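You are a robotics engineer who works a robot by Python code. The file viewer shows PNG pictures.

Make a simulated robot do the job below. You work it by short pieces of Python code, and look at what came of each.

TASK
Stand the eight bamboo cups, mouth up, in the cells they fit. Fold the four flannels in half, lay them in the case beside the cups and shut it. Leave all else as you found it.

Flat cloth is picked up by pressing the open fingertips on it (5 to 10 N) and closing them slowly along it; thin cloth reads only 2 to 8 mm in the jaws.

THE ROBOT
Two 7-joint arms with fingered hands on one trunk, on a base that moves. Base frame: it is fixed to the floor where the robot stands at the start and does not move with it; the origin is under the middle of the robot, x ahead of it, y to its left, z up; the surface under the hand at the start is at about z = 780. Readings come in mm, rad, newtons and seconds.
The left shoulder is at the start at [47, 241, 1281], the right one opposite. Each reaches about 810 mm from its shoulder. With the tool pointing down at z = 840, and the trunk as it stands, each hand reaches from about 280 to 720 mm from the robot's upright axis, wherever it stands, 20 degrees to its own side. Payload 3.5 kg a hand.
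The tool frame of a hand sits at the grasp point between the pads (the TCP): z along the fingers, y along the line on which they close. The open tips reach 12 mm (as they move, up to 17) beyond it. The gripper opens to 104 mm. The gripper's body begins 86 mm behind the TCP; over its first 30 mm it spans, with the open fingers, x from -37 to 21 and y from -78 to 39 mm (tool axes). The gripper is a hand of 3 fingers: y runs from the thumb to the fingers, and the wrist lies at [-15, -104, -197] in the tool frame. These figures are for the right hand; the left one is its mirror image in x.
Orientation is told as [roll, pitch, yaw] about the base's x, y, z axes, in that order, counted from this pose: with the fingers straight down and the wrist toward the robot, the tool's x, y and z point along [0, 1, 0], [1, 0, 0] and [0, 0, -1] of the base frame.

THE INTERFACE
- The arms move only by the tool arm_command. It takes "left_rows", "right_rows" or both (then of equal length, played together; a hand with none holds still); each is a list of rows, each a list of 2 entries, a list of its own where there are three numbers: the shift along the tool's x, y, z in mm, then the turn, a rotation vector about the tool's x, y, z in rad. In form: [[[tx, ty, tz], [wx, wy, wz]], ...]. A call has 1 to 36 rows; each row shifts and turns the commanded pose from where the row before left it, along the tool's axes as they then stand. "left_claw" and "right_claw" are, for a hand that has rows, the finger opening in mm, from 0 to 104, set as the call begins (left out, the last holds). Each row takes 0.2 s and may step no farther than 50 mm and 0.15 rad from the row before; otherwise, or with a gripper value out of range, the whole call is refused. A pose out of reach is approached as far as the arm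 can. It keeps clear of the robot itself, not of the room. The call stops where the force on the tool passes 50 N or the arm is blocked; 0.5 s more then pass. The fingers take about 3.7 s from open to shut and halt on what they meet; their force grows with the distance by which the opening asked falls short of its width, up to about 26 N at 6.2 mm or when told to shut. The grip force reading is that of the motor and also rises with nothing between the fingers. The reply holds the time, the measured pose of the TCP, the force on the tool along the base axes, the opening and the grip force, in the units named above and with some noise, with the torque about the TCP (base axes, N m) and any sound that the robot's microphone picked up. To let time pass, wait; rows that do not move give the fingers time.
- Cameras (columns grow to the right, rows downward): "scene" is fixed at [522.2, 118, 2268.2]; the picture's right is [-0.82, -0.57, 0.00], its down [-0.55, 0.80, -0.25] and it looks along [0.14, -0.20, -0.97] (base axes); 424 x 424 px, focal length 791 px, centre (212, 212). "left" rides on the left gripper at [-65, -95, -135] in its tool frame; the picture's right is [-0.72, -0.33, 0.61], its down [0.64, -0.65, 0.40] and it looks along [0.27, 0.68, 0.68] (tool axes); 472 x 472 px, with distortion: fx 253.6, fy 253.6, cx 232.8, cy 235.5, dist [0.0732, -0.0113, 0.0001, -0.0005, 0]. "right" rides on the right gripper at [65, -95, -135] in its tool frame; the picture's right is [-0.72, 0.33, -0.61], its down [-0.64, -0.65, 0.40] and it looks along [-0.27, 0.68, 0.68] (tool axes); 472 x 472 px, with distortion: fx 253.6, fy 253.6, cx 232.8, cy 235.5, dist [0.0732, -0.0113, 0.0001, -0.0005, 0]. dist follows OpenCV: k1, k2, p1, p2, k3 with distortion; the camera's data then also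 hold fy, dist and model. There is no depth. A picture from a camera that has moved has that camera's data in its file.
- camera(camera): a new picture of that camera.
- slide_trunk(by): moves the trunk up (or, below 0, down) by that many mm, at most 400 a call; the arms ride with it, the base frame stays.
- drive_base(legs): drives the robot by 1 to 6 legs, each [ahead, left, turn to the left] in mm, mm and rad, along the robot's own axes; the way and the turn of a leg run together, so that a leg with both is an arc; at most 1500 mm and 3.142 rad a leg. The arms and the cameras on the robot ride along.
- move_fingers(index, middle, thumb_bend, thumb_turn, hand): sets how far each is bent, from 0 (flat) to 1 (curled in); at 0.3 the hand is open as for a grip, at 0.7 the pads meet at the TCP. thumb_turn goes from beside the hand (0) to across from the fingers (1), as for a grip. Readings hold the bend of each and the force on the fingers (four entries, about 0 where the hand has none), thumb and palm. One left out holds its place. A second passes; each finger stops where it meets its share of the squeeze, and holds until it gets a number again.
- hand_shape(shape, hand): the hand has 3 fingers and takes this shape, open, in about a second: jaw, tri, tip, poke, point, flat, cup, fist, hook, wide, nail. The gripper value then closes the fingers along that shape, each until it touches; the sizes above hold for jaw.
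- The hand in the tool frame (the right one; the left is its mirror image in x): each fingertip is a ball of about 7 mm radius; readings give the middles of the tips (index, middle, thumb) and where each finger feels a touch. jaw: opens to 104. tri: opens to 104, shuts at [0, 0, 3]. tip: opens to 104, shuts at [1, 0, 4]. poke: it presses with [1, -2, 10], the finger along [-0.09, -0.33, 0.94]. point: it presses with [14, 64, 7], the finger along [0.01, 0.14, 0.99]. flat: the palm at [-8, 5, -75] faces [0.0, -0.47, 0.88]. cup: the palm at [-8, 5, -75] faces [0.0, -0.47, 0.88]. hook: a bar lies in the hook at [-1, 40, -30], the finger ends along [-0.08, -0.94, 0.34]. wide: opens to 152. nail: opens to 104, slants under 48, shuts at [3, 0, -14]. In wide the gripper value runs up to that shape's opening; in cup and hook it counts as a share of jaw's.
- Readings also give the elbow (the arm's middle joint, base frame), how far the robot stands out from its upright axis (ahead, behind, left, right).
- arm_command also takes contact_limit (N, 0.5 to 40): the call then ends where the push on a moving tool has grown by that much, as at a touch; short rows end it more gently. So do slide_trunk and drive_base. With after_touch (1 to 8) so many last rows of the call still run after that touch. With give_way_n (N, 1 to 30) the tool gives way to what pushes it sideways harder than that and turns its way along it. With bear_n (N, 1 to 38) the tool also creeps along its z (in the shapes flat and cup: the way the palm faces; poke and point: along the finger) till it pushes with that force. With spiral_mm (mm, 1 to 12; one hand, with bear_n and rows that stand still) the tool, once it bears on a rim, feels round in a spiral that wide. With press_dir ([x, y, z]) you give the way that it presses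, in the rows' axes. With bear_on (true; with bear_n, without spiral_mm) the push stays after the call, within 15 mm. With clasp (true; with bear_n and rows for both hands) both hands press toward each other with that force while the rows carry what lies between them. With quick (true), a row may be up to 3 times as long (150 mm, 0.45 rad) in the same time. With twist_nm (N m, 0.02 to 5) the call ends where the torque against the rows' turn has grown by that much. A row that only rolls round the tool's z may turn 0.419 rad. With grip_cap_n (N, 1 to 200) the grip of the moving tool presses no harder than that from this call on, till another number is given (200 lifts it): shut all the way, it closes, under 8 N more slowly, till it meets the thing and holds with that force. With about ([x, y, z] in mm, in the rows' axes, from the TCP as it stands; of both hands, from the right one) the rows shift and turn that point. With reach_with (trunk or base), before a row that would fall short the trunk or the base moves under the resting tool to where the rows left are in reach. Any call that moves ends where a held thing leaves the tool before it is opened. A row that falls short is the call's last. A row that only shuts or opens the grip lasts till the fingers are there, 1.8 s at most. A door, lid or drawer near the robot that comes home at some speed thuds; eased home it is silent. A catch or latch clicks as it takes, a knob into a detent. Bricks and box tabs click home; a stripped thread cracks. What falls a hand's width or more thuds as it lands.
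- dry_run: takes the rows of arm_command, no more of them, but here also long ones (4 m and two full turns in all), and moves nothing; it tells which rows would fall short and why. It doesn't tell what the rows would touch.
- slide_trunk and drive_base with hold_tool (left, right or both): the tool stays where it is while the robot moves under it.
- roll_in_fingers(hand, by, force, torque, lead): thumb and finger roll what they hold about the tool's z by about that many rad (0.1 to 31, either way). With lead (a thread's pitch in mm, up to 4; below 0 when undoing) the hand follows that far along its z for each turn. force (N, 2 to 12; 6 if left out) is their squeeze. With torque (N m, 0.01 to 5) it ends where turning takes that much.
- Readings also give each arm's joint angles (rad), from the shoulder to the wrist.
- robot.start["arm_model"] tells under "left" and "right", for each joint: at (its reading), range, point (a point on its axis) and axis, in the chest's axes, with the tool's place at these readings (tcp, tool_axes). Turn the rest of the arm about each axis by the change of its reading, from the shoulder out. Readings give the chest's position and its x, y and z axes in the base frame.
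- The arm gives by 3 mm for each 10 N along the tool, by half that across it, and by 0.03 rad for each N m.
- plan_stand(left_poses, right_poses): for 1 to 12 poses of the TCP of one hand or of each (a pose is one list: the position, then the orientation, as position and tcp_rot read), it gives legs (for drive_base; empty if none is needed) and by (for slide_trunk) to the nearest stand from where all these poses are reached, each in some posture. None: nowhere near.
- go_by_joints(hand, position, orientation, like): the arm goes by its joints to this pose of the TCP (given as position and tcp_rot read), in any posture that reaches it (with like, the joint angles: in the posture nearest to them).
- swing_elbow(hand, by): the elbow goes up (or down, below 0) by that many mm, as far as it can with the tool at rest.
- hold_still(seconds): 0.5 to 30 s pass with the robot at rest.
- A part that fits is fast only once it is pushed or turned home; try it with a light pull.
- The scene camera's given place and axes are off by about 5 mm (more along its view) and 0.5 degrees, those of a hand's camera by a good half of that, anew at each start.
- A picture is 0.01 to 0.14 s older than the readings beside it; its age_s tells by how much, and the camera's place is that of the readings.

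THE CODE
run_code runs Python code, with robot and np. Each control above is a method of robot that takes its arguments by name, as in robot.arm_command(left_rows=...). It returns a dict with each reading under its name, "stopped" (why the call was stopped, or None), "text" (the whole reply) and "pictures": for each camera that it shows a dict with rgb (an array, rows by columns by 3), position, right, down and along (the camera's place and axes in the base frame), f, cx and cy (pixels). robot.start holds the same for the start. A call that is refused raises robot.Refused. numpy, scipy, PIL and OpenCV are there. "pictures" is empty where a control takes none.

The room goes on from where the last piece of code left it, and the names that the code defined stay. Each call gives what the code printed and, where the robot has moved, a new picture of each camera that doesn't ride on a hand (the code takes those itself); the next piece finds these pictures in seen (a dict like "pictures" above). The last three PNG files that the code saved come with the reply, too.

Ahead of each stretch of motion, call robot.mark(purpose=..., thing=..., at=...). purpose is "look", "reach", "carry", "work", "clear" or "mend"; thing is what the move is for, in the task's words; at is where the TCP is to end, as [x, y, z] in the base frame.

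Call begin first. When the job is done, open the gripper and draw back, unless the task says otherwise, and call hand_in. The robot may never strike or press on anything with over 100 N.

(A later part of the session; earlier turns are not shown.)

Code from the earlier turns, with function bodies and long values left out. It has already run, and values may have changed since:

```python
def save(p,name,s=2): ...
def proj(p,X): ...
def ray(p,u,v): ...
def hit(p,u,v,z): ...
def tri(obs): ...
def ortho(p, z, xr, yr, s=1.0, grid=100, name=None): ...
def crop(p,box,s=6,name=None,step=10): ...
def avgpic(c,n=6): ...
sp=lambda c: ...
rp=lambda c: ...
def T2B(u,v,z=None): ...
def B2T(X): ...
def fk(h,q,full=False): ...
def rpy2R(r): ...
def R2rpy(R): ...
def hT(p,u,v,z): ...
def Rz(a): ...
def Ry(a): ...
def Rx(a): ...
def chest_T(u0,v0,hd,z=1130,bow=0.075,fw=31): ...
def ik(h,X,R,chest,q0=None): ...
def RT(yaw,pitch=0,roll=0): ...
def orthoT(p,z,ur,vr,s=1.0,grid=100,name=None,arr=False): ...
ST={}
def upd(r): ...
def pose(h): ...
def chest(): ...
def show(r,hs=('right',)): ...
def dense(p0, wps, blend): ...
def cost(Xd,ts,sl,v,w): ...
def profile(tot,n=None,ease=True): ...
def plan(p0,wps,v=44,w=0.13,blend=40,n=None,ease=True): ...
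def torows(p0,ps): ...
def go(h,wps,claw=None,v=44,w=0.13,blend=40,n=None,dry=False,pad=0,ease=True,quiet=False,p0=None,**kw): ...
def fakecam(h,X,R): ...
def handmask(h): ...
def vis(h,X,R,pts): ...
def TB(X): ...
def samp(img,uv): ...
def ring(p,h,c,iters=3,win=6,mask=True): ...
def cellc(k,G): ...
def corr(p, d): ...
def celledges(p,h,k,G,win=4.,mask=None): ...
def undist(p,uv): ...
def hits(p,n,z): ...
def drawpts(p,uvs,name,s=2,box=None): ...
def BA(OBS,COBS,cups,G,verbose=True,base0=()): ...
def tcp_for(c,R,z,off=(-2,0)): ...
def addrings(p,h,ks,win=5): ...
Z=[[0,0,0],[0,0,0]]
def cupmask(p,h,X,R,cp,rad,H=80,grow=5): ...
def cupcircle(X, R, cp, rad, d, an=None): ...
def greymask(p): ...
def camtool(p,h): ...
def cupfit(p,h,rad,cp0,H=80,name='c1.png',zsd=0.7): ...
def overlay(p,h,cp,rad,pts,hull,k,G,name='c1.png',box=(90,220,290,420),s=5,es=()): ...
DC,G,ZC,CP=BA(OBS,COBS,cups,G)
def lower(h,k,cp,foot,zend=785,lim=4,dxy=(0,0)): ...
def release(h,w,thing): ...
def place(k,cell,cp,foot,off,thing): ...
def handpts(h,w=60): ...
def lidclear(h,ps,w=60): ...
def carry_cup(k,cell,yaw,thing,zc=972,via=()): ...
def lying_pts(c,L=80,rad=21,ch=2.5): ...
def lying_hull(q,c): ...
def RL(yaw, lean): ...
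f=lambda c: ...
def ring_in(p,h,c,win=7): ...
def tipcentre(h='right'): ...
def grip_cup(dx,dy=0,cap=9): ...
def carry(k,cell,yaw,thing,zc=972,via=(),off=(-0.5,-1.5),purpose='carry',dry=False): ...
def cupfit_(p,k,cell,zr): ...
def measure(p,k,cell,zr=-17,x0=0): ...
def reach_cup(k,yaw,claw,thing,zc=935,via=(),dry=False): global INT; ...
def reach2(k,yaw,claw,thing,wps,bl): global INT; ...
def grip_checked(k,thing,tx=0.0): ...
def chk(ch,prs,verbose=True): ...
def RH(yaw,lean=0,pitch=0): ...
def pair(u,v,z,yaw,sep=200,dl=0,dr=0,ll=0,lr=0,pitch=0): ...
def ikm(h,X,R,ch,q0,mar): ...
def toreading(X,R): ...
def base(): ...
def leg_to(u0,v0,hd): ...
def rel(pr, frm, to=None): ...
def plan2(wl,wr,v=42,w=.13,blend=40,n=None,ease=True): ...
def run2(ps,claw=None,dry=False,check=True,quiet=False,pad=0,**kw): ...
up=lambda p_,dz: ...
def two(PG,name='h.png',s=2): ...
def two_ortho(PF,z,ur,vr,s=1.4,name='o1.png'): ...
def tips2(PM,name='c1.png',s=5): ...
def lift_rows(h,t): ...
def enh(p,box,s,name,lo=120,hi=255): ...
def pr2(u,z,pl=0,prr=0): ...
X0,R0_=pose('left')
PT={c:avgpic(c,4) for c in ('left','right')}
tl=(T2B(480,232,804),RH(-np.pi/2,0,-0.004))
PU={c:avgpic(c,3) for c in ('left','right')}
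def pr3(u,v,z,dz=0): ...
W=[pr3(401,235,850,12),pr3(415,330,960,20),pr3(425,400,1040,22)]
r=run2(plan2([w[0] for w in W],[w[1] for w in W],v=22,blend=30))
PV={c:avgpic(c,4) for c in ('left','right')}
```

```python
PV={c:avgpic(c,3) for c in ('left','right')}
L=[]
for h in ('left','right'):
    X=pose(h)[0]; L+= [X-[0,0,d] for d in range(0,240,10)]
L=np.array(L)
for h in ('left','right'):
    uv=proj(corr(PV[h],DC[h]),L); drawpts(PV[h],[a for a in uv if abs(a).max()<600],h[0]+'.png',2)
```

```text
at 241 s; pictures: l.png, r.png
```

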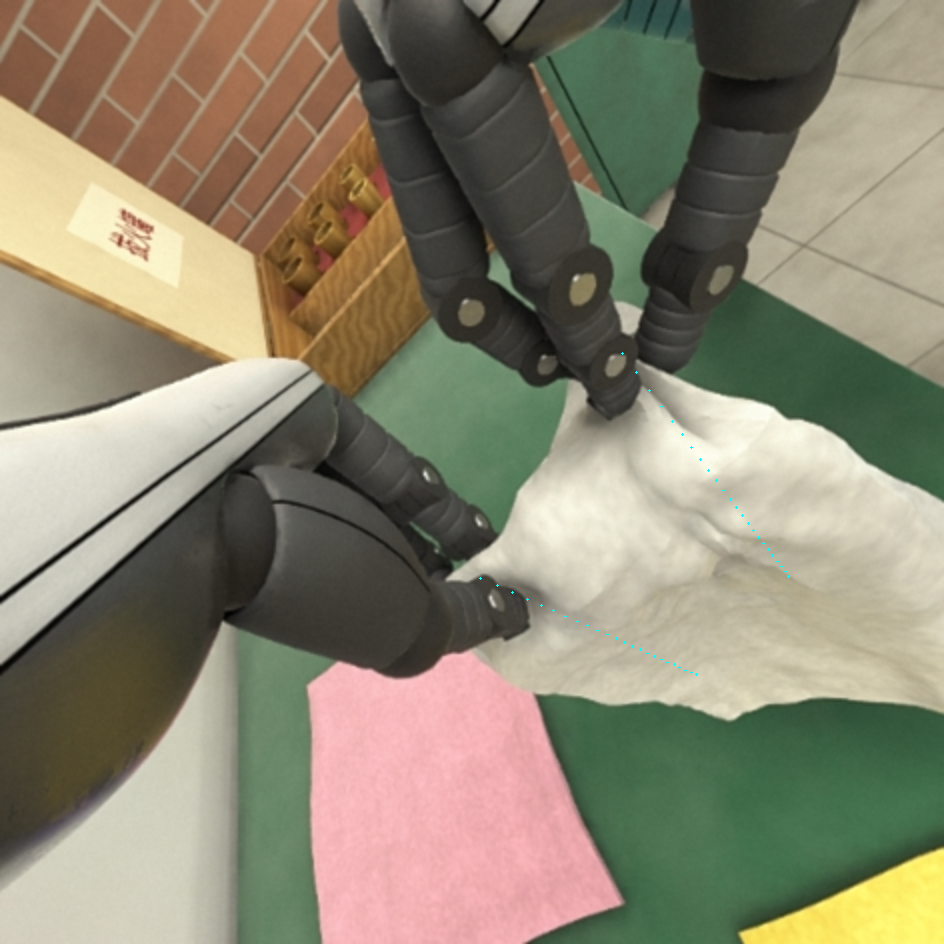

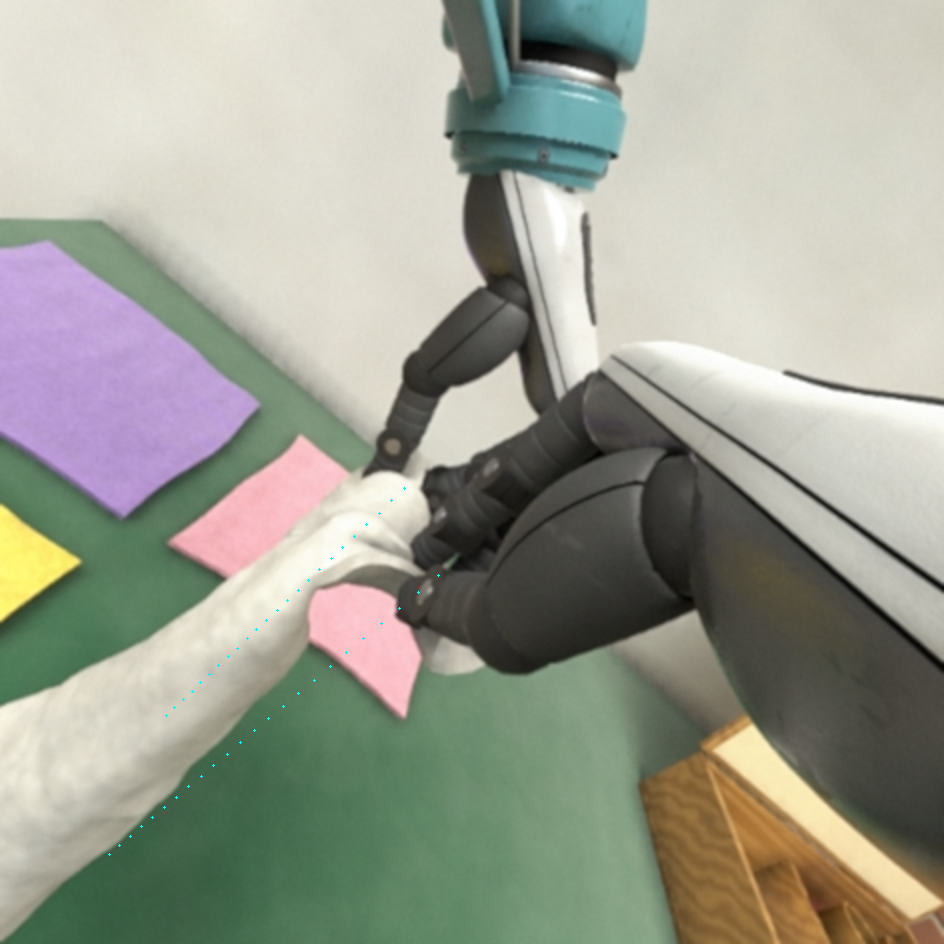

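```python
r=upd(robot.hold_still(seconds=1.0)); show(r,('left','right'))
PV2={c:avgpic(c,1) for c in ('left','right')}; two(PV2,s=1.6)
```

```text
t=241.5 stopped=None
 left T=[ 505.3  410.  1014.6] rpyT=[0.0, 0.004, -1.571] F=[-0.8 -0.6 -0.2] w=0.0 g=26.0 ff=[0.0, 0.0, 0.0, 0.0, 0.1, 0.1] q=[1.663, 0.36, -1.285, 1.1, 1.878, -1.347, -0.857]
 right T=[ 425.1  398.7 1040.3] rpyT=[0.005, -0.401, -0.0] F=[ 0.2 -1.3 -0.9] w=0.0 g=25.8 ff=[0.1, 0.1, 0.1, 0.0, 0.0, 0.1] q=[1.086, -0.099, -1.012, 1.97, -0.161, -1.981, 0.942] 
 ['left_mean force: [-0.87, -0.68, -0.05]', 'right_mean force: [-0.08, -1.12, -0.66]']
at 242 s; pictures: scene, h.png
```

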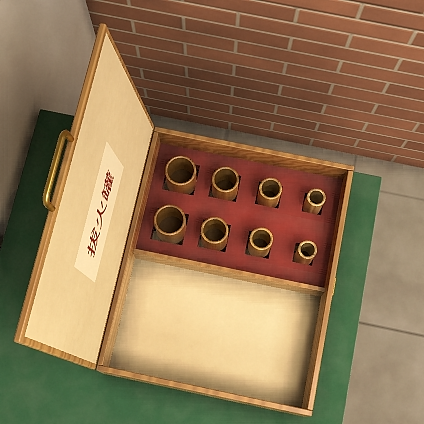

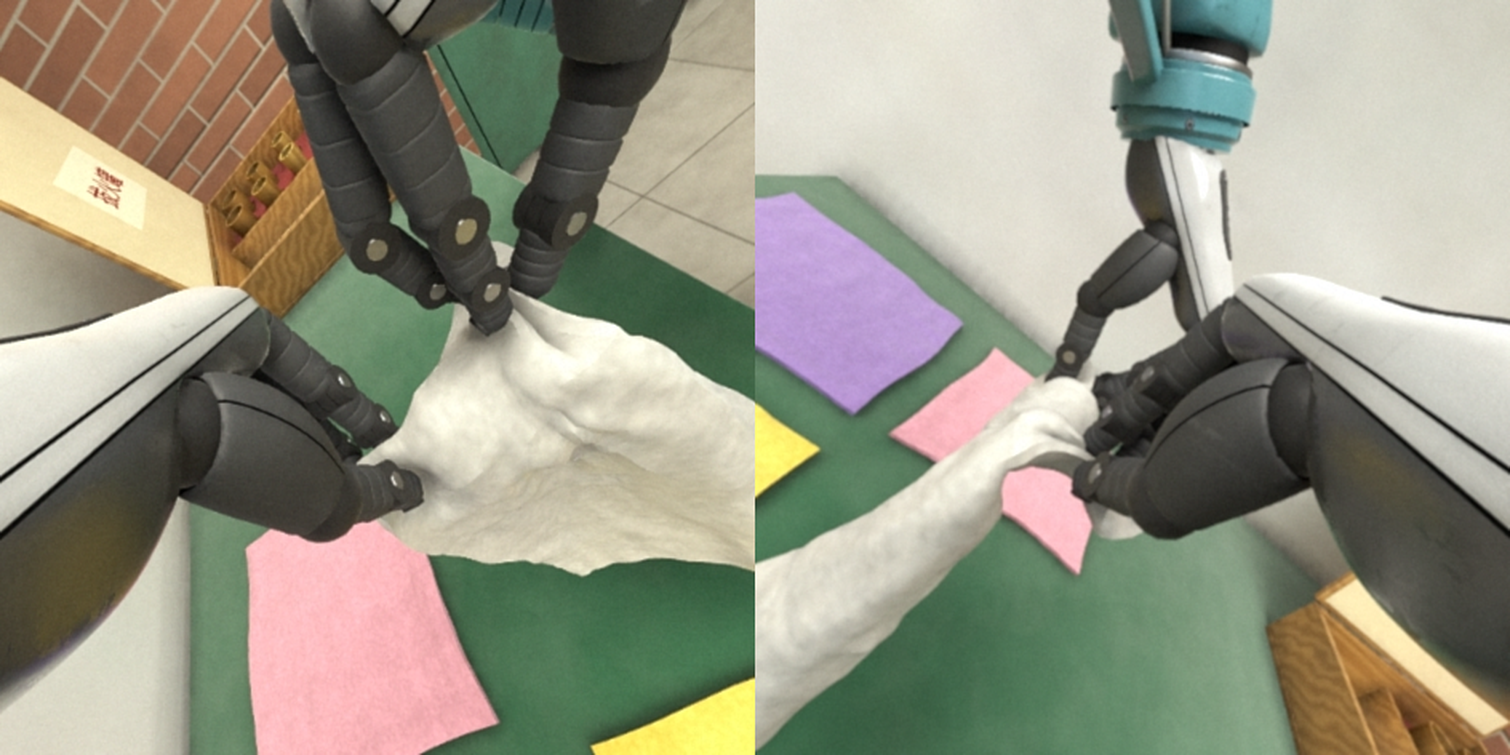

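```python
W=[pr3(400,418,1010,8),pr3(392,330,900,8),pr3(388,232,808,6)]
robot.mark(purpose='mend',thing='white flannel',at=list(W[-1][1][0]))
r=run2(plan2([w[0] for w in W],[w[1] for w in W],v=22,blend=20))
PW={c:avgpic(c,3) for c in ('left','right')}; two(PW,s=1.6); two_ortho(PW,790,(290,590),(180,520),2)
```

```text
t=245.2 stopped=None
 left T=[467.6 242.2 803.7] rpyT=[0.0, -0.005, -1.571] F=[-1.9  0.9  4.4] w=0.0 g=26.2 ff=[0.0, 0.0, 0.0, 0.1, 0.0, 0.0] q=[1.321, -0.119, -1.388, 0.695, 1.665, -0.969, -0.96]
 right T=[387.  232.1 808.7] rpyT=[0.002, -0.396, -0.0] F=[ 0.1 -1.5  0.3] w=0.0 g=26.0 ff=[0.0, 0.0, 0.0, 0.1, 0.1, 0.1] q=[0.693, 0.663, -1.312, 2.164, -0.34, -1.414, 1.407] 
 ["left joints allow a turn about the tool's z of: [0.0, -2.094]", "right joints allow a turn about the tool's z of: [1.396, -1.745]"]
at 245 s; pictures: scene, h.png, o1.png
```

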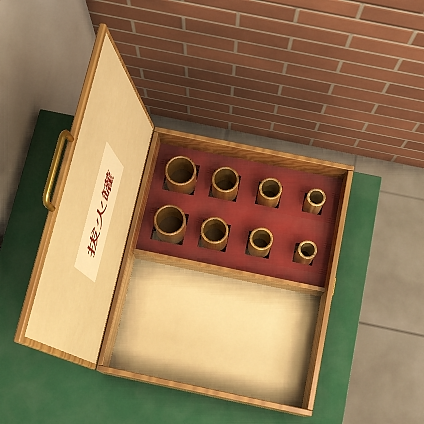

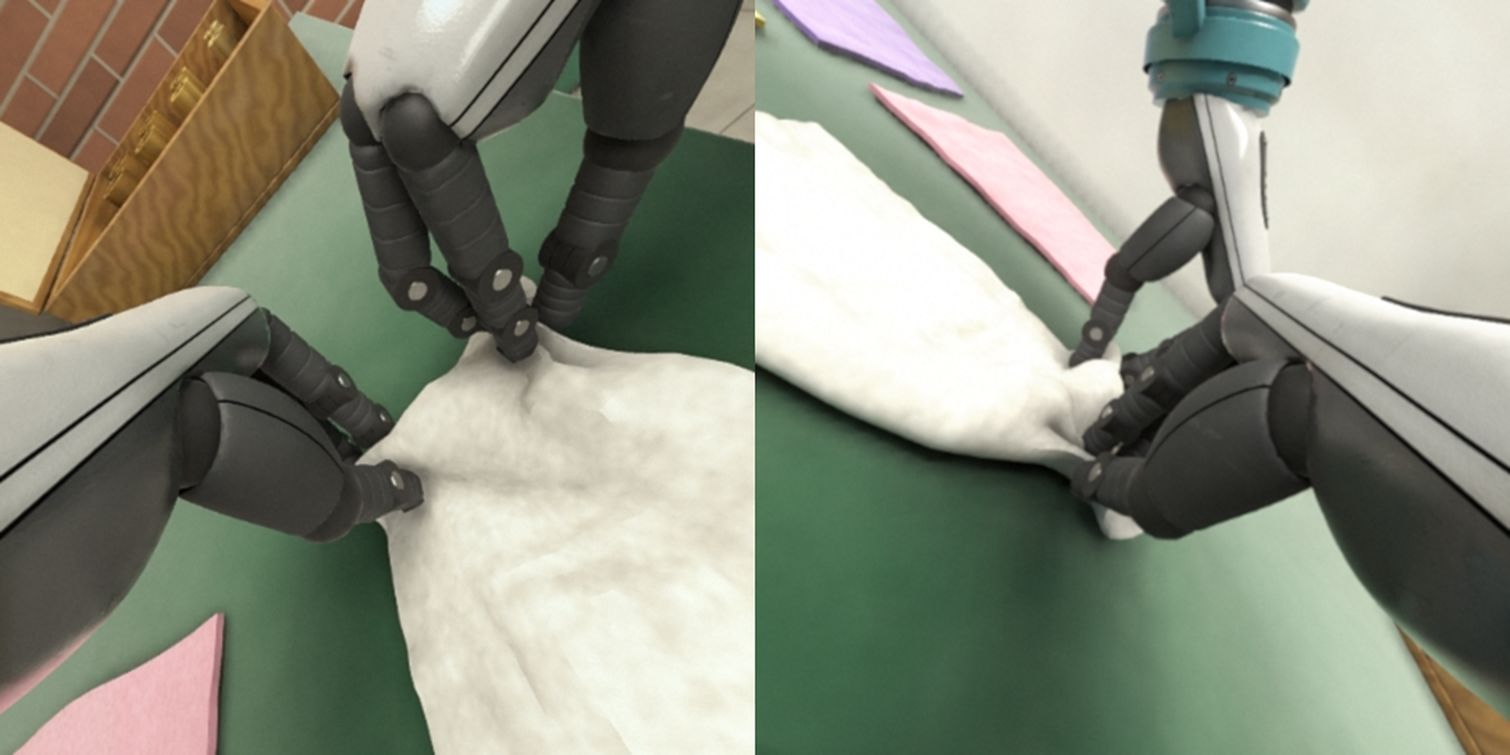

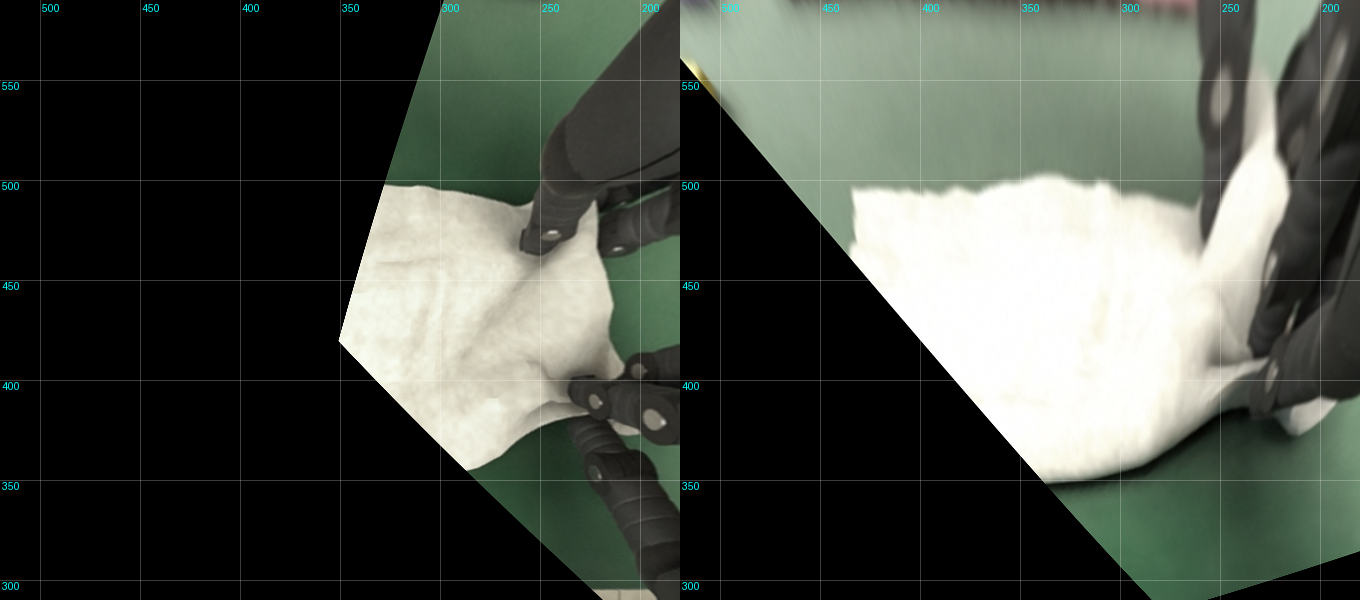

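```python
robot.mark(purpose='clear',thing='white flannel',at=list(T2B(467,242,850)))
r=upd(robot.arm_command(left_rows=[Z]*10,left_claw=56,bear_n=4)); show(r,('left',))
X0,R0_=pose('left')
robot.mark(purpose='reach',thing='white flannel',at=list(T2B(370,415,800)))
r=go('left',[(X0+T2B(0,10,55),R0_),(T2B(400,450,930),RH(-0.55,0,0))],v=34,blend=30)
PX={c:avgpic(c,5) for c in ('left','right')}; two(PX,s=1.6); two_ortho(PX,790,(290,590),(170,490),2); enh(PX['left'],(172,100,472,472),3,'c1.png',lo=100)
```

```text
t=248.5 stopped=None
 left T=[467.8 242.1 795.2] rpyT=[0.002, -0.004, -1.571] F=[-0.3  0.2  1.1] w=56.6 g=0.1 ff=[0.0, 0.0, 0.0, 0.0, 0.1, 0.1] q=[1.307, -0.131, -1.384, 0.663, 1.663, -0.962, -0.984] 
 ['left_mean force: [0.08, -0.11, 0.85]', 'right_mean force: [-0.18, -1.35, 0.26]', "left joints allow a turn about the tool's z of: [0.0, -1.92]"]
t=251.2 stopped=None
 left T=[401.4 450.3 931.1] rpyT=[0.004, 0.0, -0.55] F=[ 0.5 -0.1  0.1] w=56.1 g=0.1 ff=[0.0, 0.0, 0.0, 0.0, 0.1, 0.0] q=[1.51, 0.778, -1.473, 2.147, 0.918, -1.18, 0.902] 
 ["left joints allow a turn about the tool's z of: [3.491, -2.269]"]
at 251 s; pictures: scene, h.png, o1.png, c1.png
```

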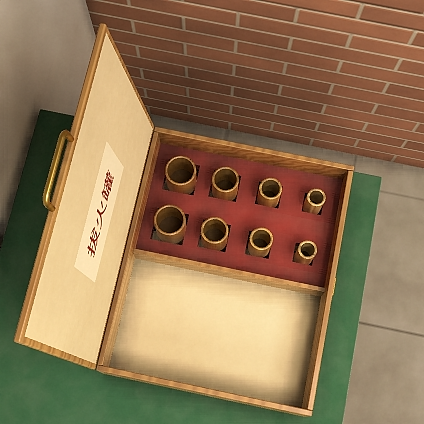

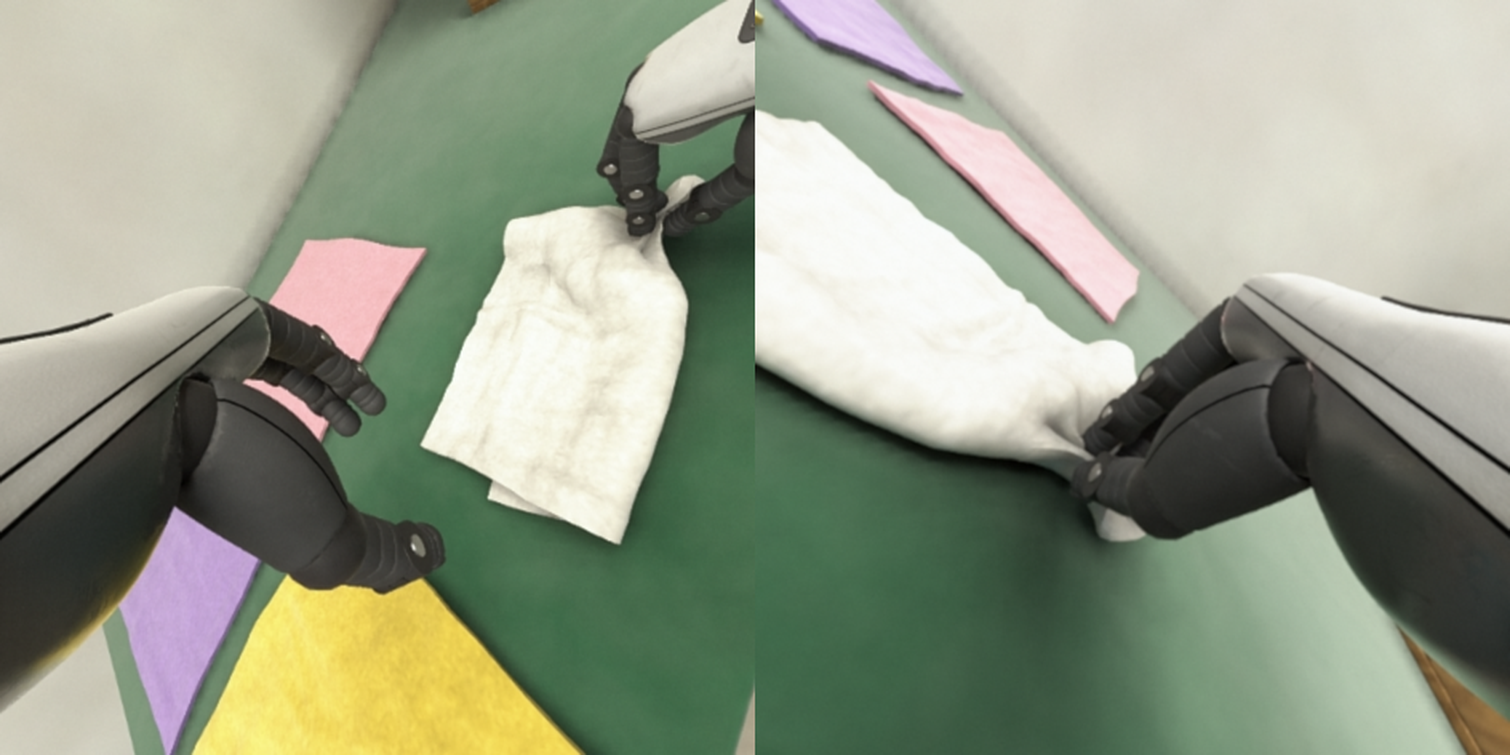

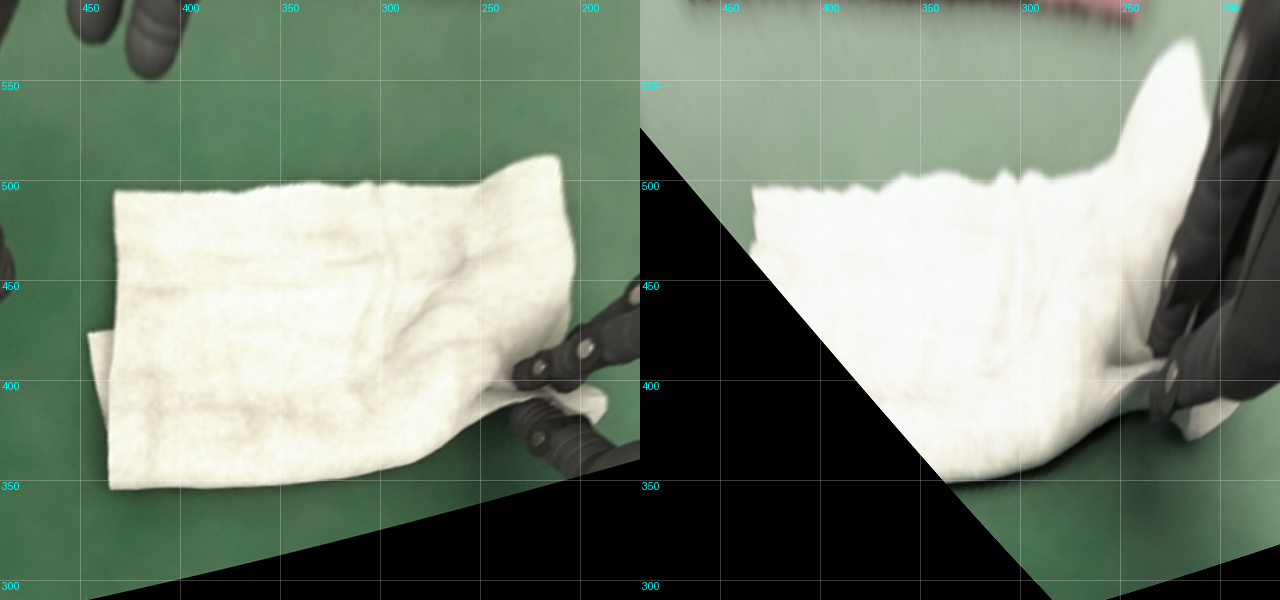

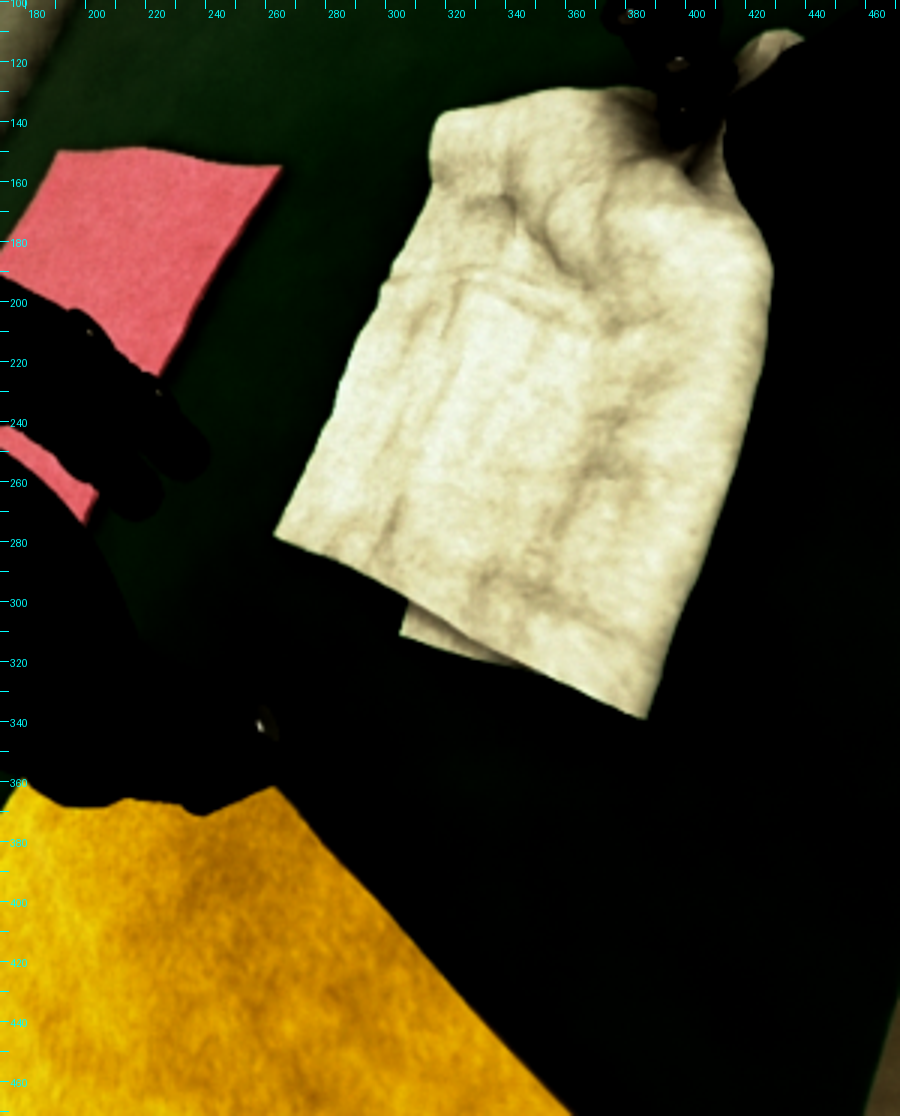

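```python
robot.mark(purpose='mend',thing='white flannel',at=list(T2B(563,404,795)))
tl=(T2B(468,404,801),RT(0))
r=go('left',[up(tl,45),tl],claw=20,v=24,blend=25)
r=upd(robot.arm_command(left_rows=[[[0,0,3],[0,0,0]]]+[Z]*3,bear_n=4)); show(r,('left',))
XL,RLf=pose('left'); XR,RRt=pose('right')
ps=plan2([(XL+T2B(95,0,0),RLf)],[(XR+T2B(80,-8,8),RH(0,0,-.25))],v=11)
a={h+'_rows':torows(pose(h),ps[h]) for h in ps}
r=upd(robot.arm_command(**a)); show(r,('left','right'))
PY={c:avgpic(c,3) for c in ('left','right')}; two(PY,s=1.6); two_ortho(PY,788,(330,630),(170,490),2)
```

```text
t=253.5 stopped=None
 left T=[466.8 403.  799.5] rpyT=[-0.002, 0.01, -0.0] F=[-0.1  0.3 -0.1] w=20.7 g=0.1 ff=[0.0, 0.0, 0.1, 0.0, 0.1, 0.1] q=[1.286, 0.377, -1.58, 1.646, 0.511, -1.304, 1.438] 
 ["left joints allow a turn about the tool's z of: [1.047, -1.745]"]
t=254.8 stopped=None
 left T=[467.1 402.8 794.7] rpyT=[-0.002, 0.007, -0.0] F=[-0.5  0.7  4.5] w=18.9 g=0.0 ff=[0.0, 0.0, 0.0, 0.0, 0.1, 0.1] q=[1.276, 0.374, -1.583, 1.634, 0.499, -1.293, 1.44] 
 ['left_mean force: [-0.31, 0.33, 2.95]', 'right_mean force: [0.35, -1.29, -0.18]', "left joints allow a turn about the tool's z of: [1.047, -1.745]"]
t=257.2 stopped=None
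 left T=[560.1 401.8 794.3] rpyT=[-0.003, 0.007, -0.0] F=[-3.3 -0.9  4.1] w=21.1 g=0.1 ff=[0.0, 0.1, 0.0, 0.0, 0.0, 0.0] q=[1.337, 0.209, -1.541, 1.15, 0.641, -1.058, 1.192]
 right T=[467.  224.  816.7] rpyT=[-0.005, -0.255, 0.0] F=[-1.2 -0.6 -0.3] w=0.0 g=25.7 ff=[0.0, 0.0, 0.1, 0.1, 0.1, 0.0] q=[0.887, 0.599, -1.201, 1.918, 0.045, -1.3, 1.248] 
 ["left joints allow a turn about the tool's z of: [1.222, -0.873]", "right joints allow a turn about the tool's z of: [1.745, -1.222]"]
at 257 s; pictures: scene, h.png, o1.png
```

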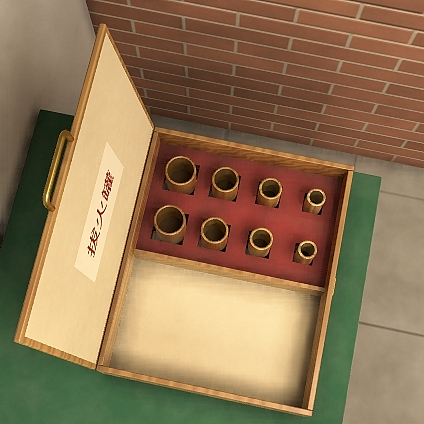

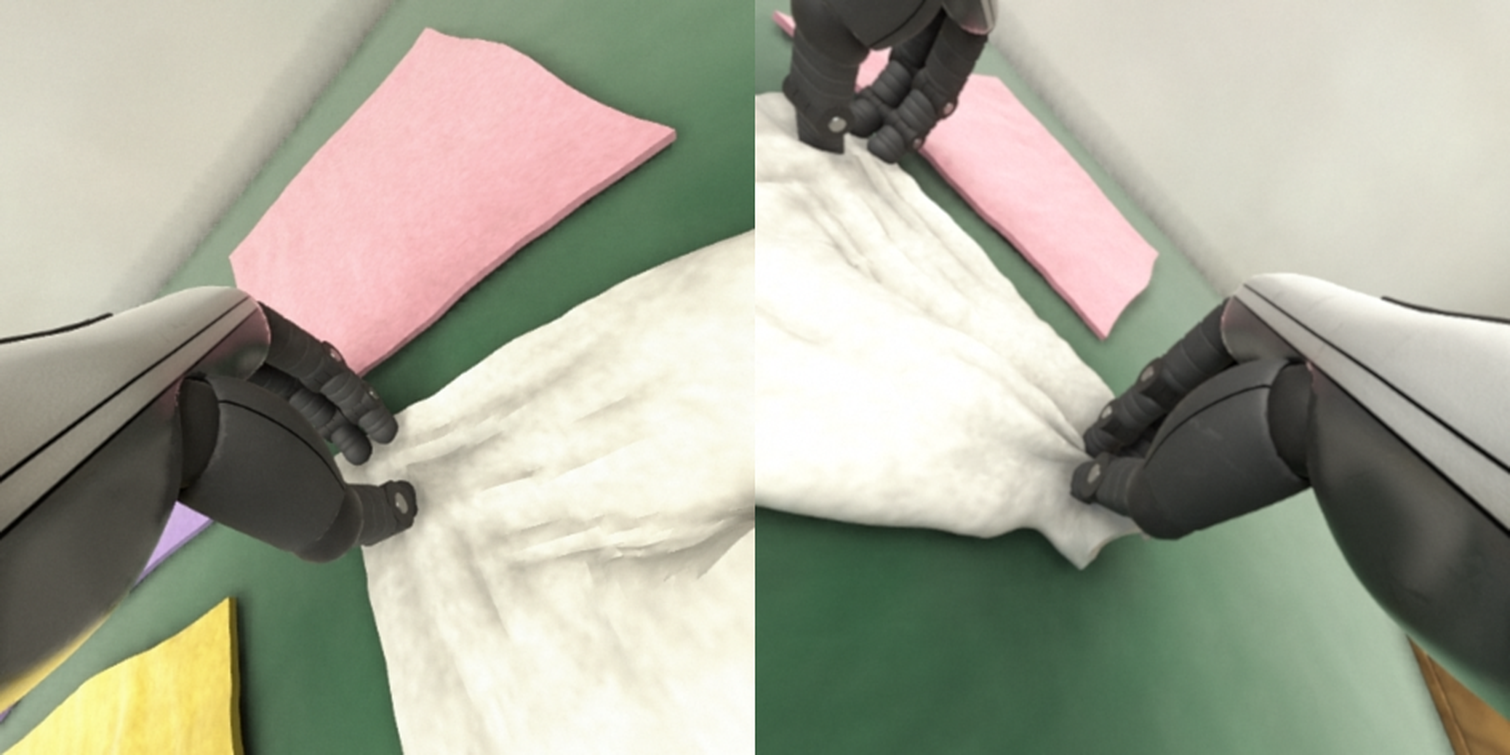

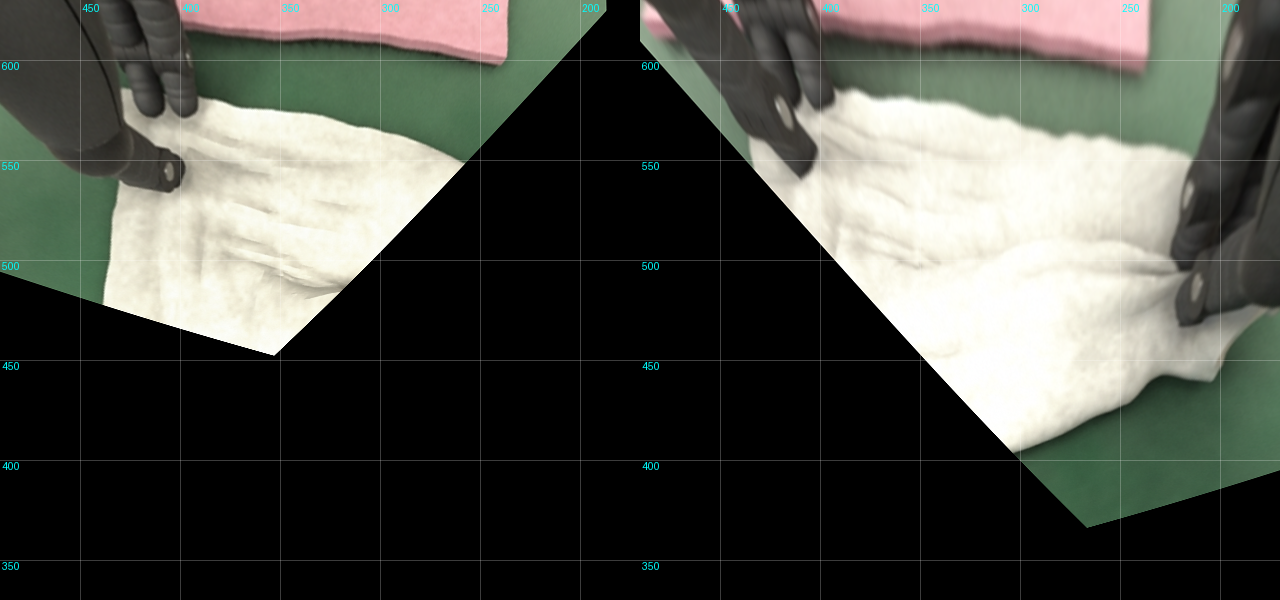

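```python
XL,RLf=pose('left'); tl=(T2B(460,411,835),RT(0,-0.004))
robot.mark(purpose='reach',thing='white flannel',at=list(T2B(460,411,795)))
r=upd(robot.arm_command(left_rows=[[[0,0,-14],[0,0,0]]]))
r=go('left',[(T2B(520,408,840),RT(0)),tl],claw=58,n=8,blend=25)
PZ={c:avgpic(c,4) for c in ('left','right')}; two(PZ,s=1.6); two_ortho(PZ,788,(330,630),(170,490),2)
```

```text
t=260.2 stopped=None
 left T=[459.6 411.4 835. ] rpyT=[-0.002, -0.009, -0.0] F=[0.7 0.4 0.3] w=56.7 g=0.1 ff=[0.1, 0.0, 0.1, 0.0, 0.1, 0.1] q=[1.33, 0.431, -1.548, 1.772, 0.539, -1.386, 1.442] 
 ["left joints allow a turn about the tool's z of: [2.443, -1.92]"]
at 260 s; pictures: scene, h.png, o1.png
```

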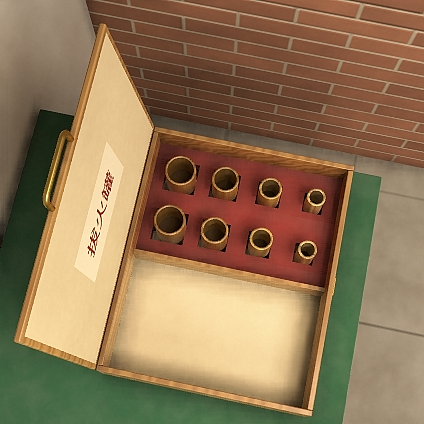

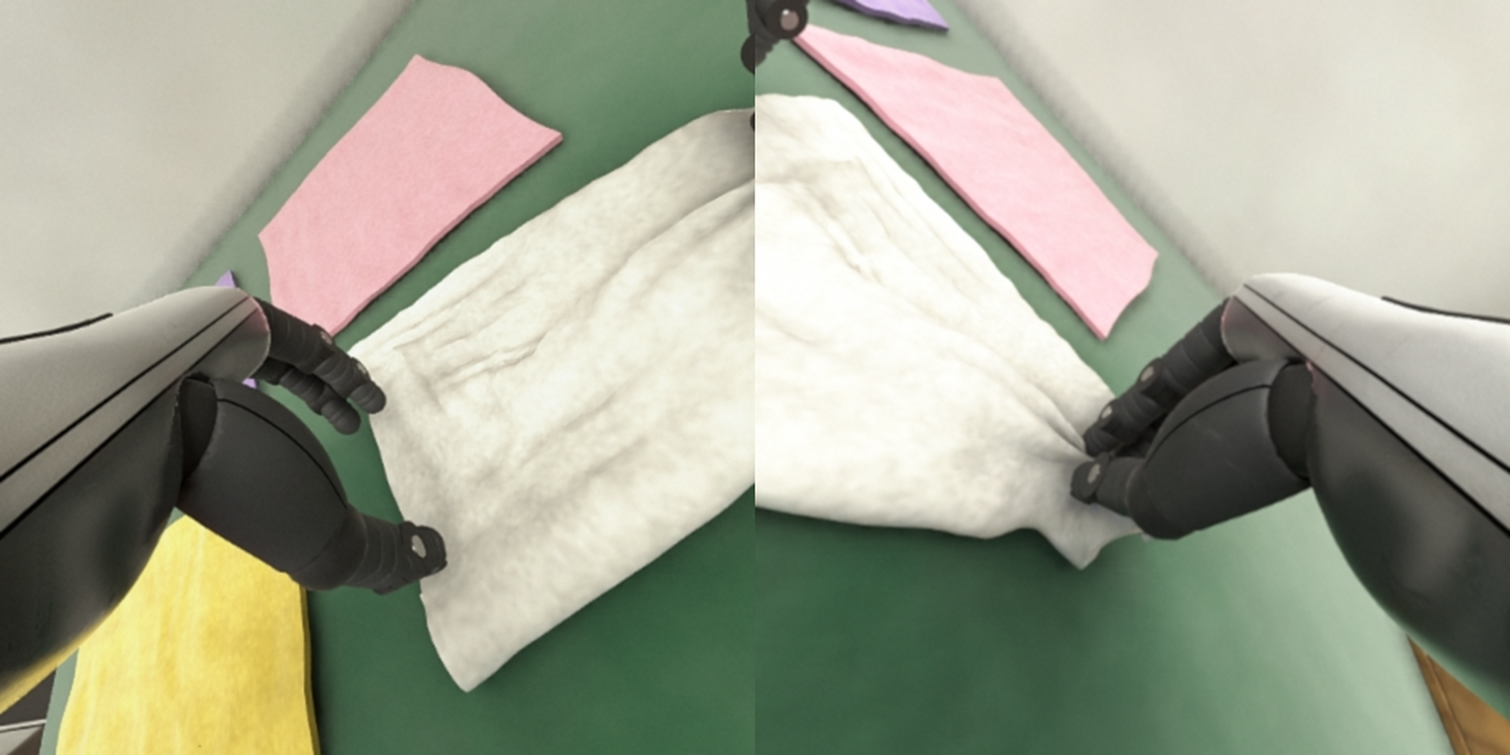

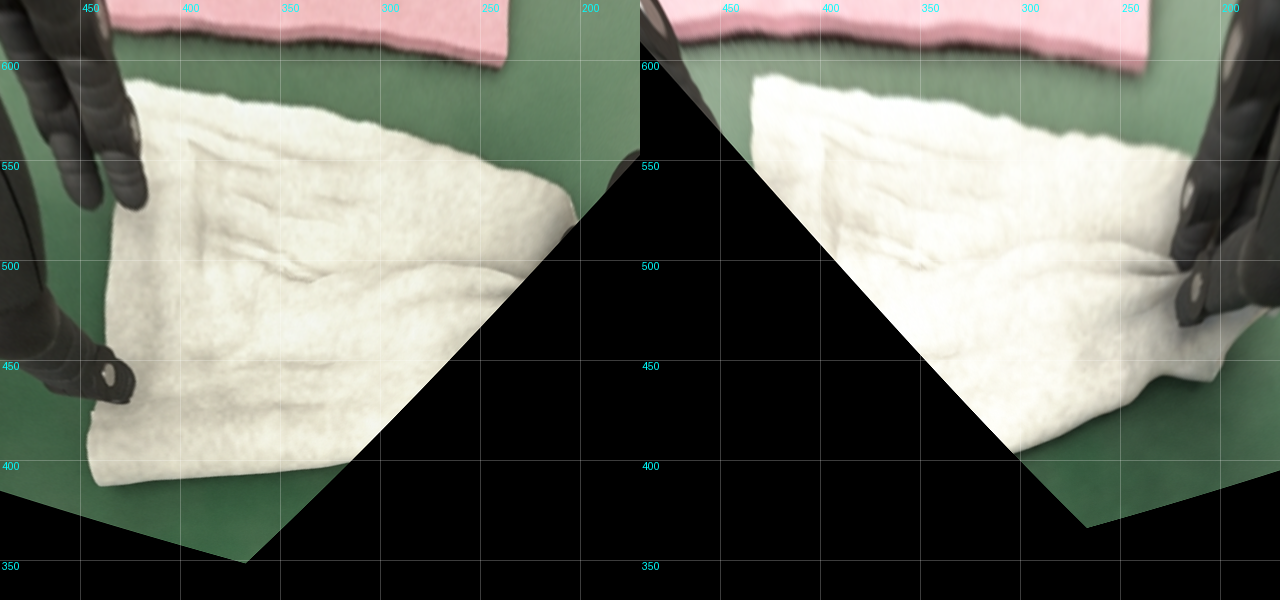

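```python
def pinch(hs,F=7,mid=15,n=9):
    a=lambda rows:{h+'_rows':rows for h in hs}; c=lambda w:{h+'_claw':w for h in hs}
    r=upd(robot.arm_command(**a([[[0,0,3],[0,0,0]]]+[Z]*4),bear_n=F)); print('pressed',[(round(ST[h+'_position'][2],1),ST[h+'_force']) for h in hs])
    r=upd(robot.arm_command(**a([Z]*n),**c(mid),bear_n=F)); print('mid',[ST[h+'_fingertips'] for h in hs])
    r=upd(robot.arm_command(**a([Z]*3),**c(0),bear_n=F-2)); show(r,hs); print([ST[h+'_fingertips'] for h in hs])
robot.mark(purpose='work',thing='white flannel',at=list(T2B(465,411,795)))
r=go('left',[(T2B(465,411,801),RT(-0.06,-0.004))],v=16,quiet=True)
pinch(['left'])
PAA={c:avgpic(c,3) for c in ('left','right')}; two(PAA,s=1.6); two_ortho(PAA,788,(330,630),(170,490),2)
```

```text
pressed [(795.5, [-1.1, 0.2, 7.4])]
mid [[[-6.5, 7.6, 4.1], [10.9, 8.7, 2.9], [-0.7, -12.4, 1.6]]]
t=267.3 stopped=None
 left T=[465.2 409.1 793.4] rpyT=[-0.003, -0.004, -0.061] F=[ 1.3 -1.8  6.9] w=2.2 g=25.8 ff=[0.0, 0.0, 0.0, 0.0, 0.0, 0.0] q=[1.279, 0.417, -1.595, 1.672, 0.492, -1.243, 1.4] 
 ['left_mean force: [1.05, -0.48, 5.37]', 'right_mean force: [-0.57, -0.93, -0.52]', "left joints allow a turn about the tool's z of: [0.873, -1.745]"]
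[[[-5.4, 5.9, 4.5], [11.3, 5.1, 2.8], [0.3, -8.3, 1.5]]]
at 267 s; pictures: scene, h.png, o1.png
```

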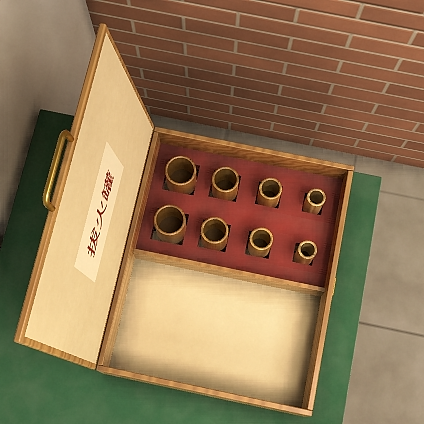

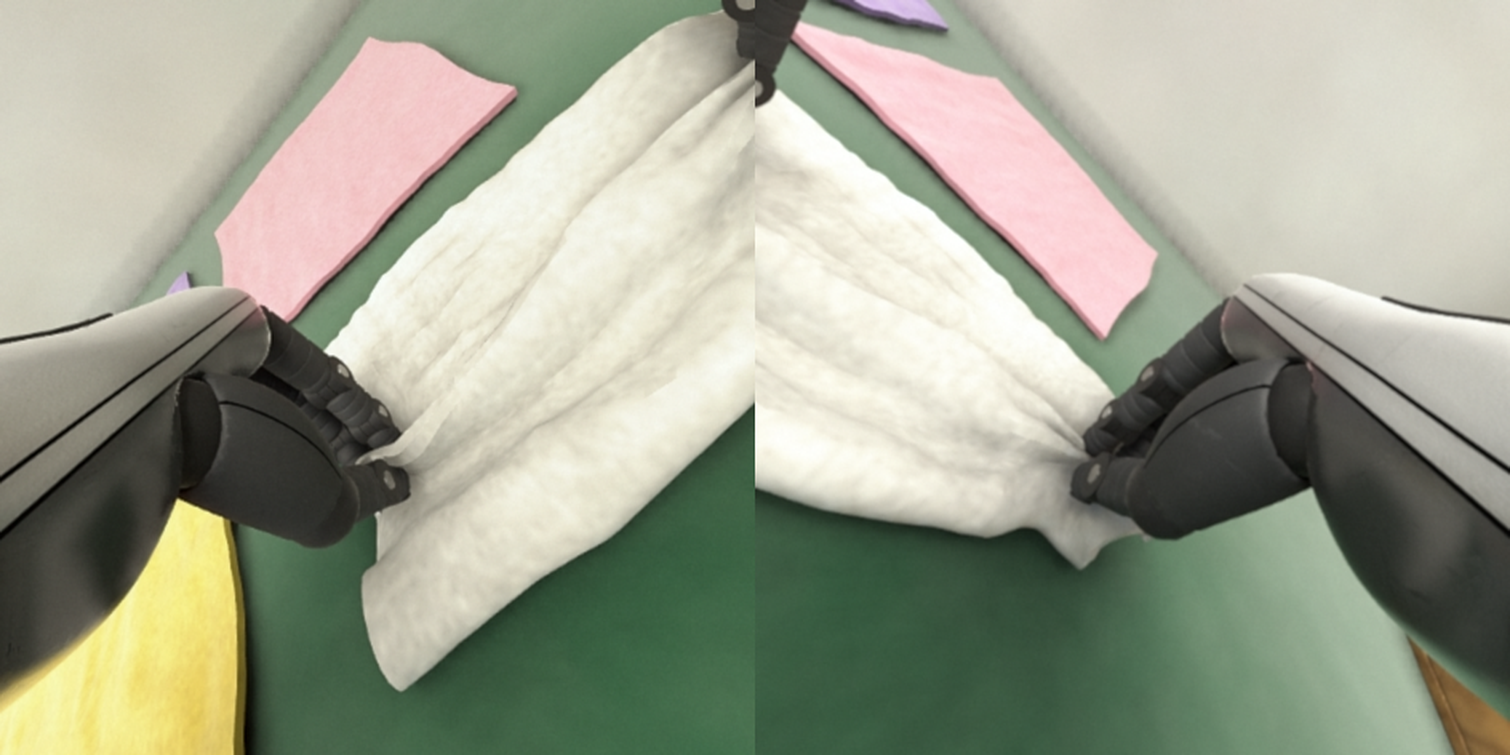

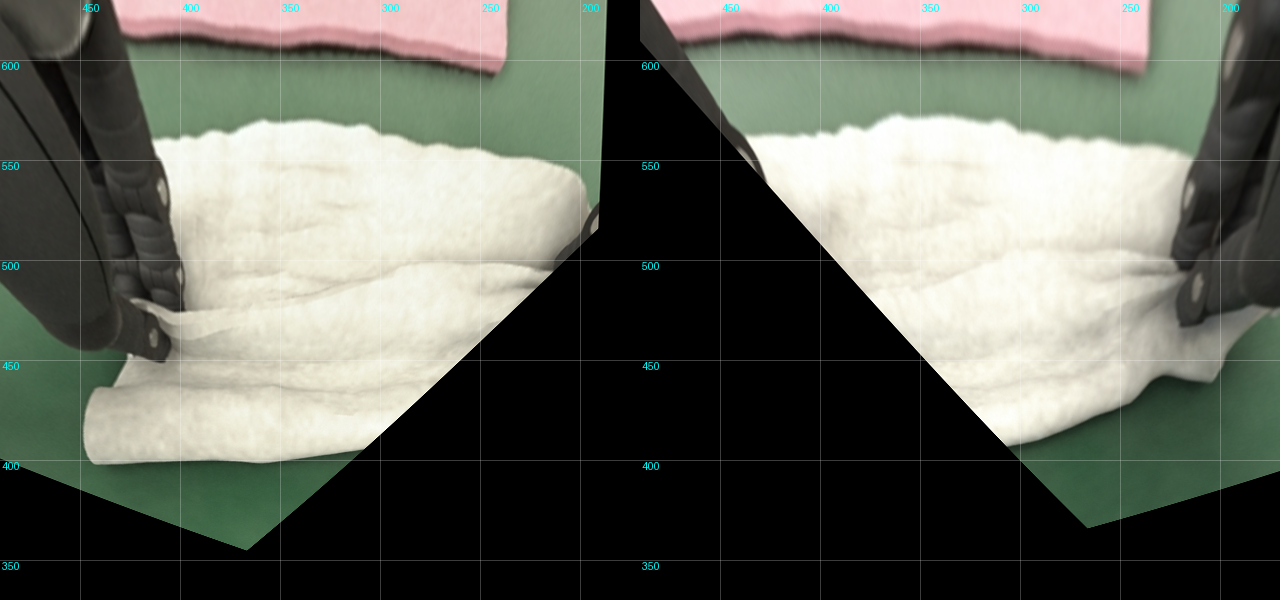

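```python
tl=(T2B(466,410,945),RT(0)); tr=(T2B(466,222,945),RT(0))
XL,RLf=pose('left'); XR,RRt=pose('right')
robot.mark(purpose='work',thing='white flannel',at=list(tr[0]))
r=run2(plan2([tl],[tr],v=16))
PAB={c:avgpic(c,3) for c in ('left','right')}; two(PAB,s=1.6); print(ST['left_fingertips'],ST['right_fingertips'])
```

```text
t=270.1 stopped=None
 left T=[465.6 411.3 942.1] rpyT=[0.011, 0.002, -0.002] F=[ 0.3 -0.2  0.1] w=0.0 g=26.1 ff=[0.1, 0.0, 0.0, 0.0, 0.0, 0.1] q=[1.508, 0.431, -1.415, 1.841, 0.763, -1.56, 1.351]
 right T=[466.2 222.1 944.9] rpyT=[0.004, 0.0, -0.002] F=[-0.5  0.2 -1.6] w=0.0 g=25.7 ff=[0.0, 0.0, 0.0, 0.1, 0.0, 0.0] q=[1.18, 0.546, -0.995, 1.948, 0.618, -1.67, 1.038] 
 ["left joints allow a turn about the tool's z of: [2.618, -2.094]", "right joints allow a turn about the tool's z of: [2.269, -2.793]"]
[[-7.0, 4.1, 4.0], [13.9, 3.4, 2.7], [1.0, -8.7, 2.5]] [[6.7, 4.8, 5.0], [-9.9, 4.1, 2.4], [2.6, -11.6, 4.1]]
at 271 s; pictures: scene, h.png
```

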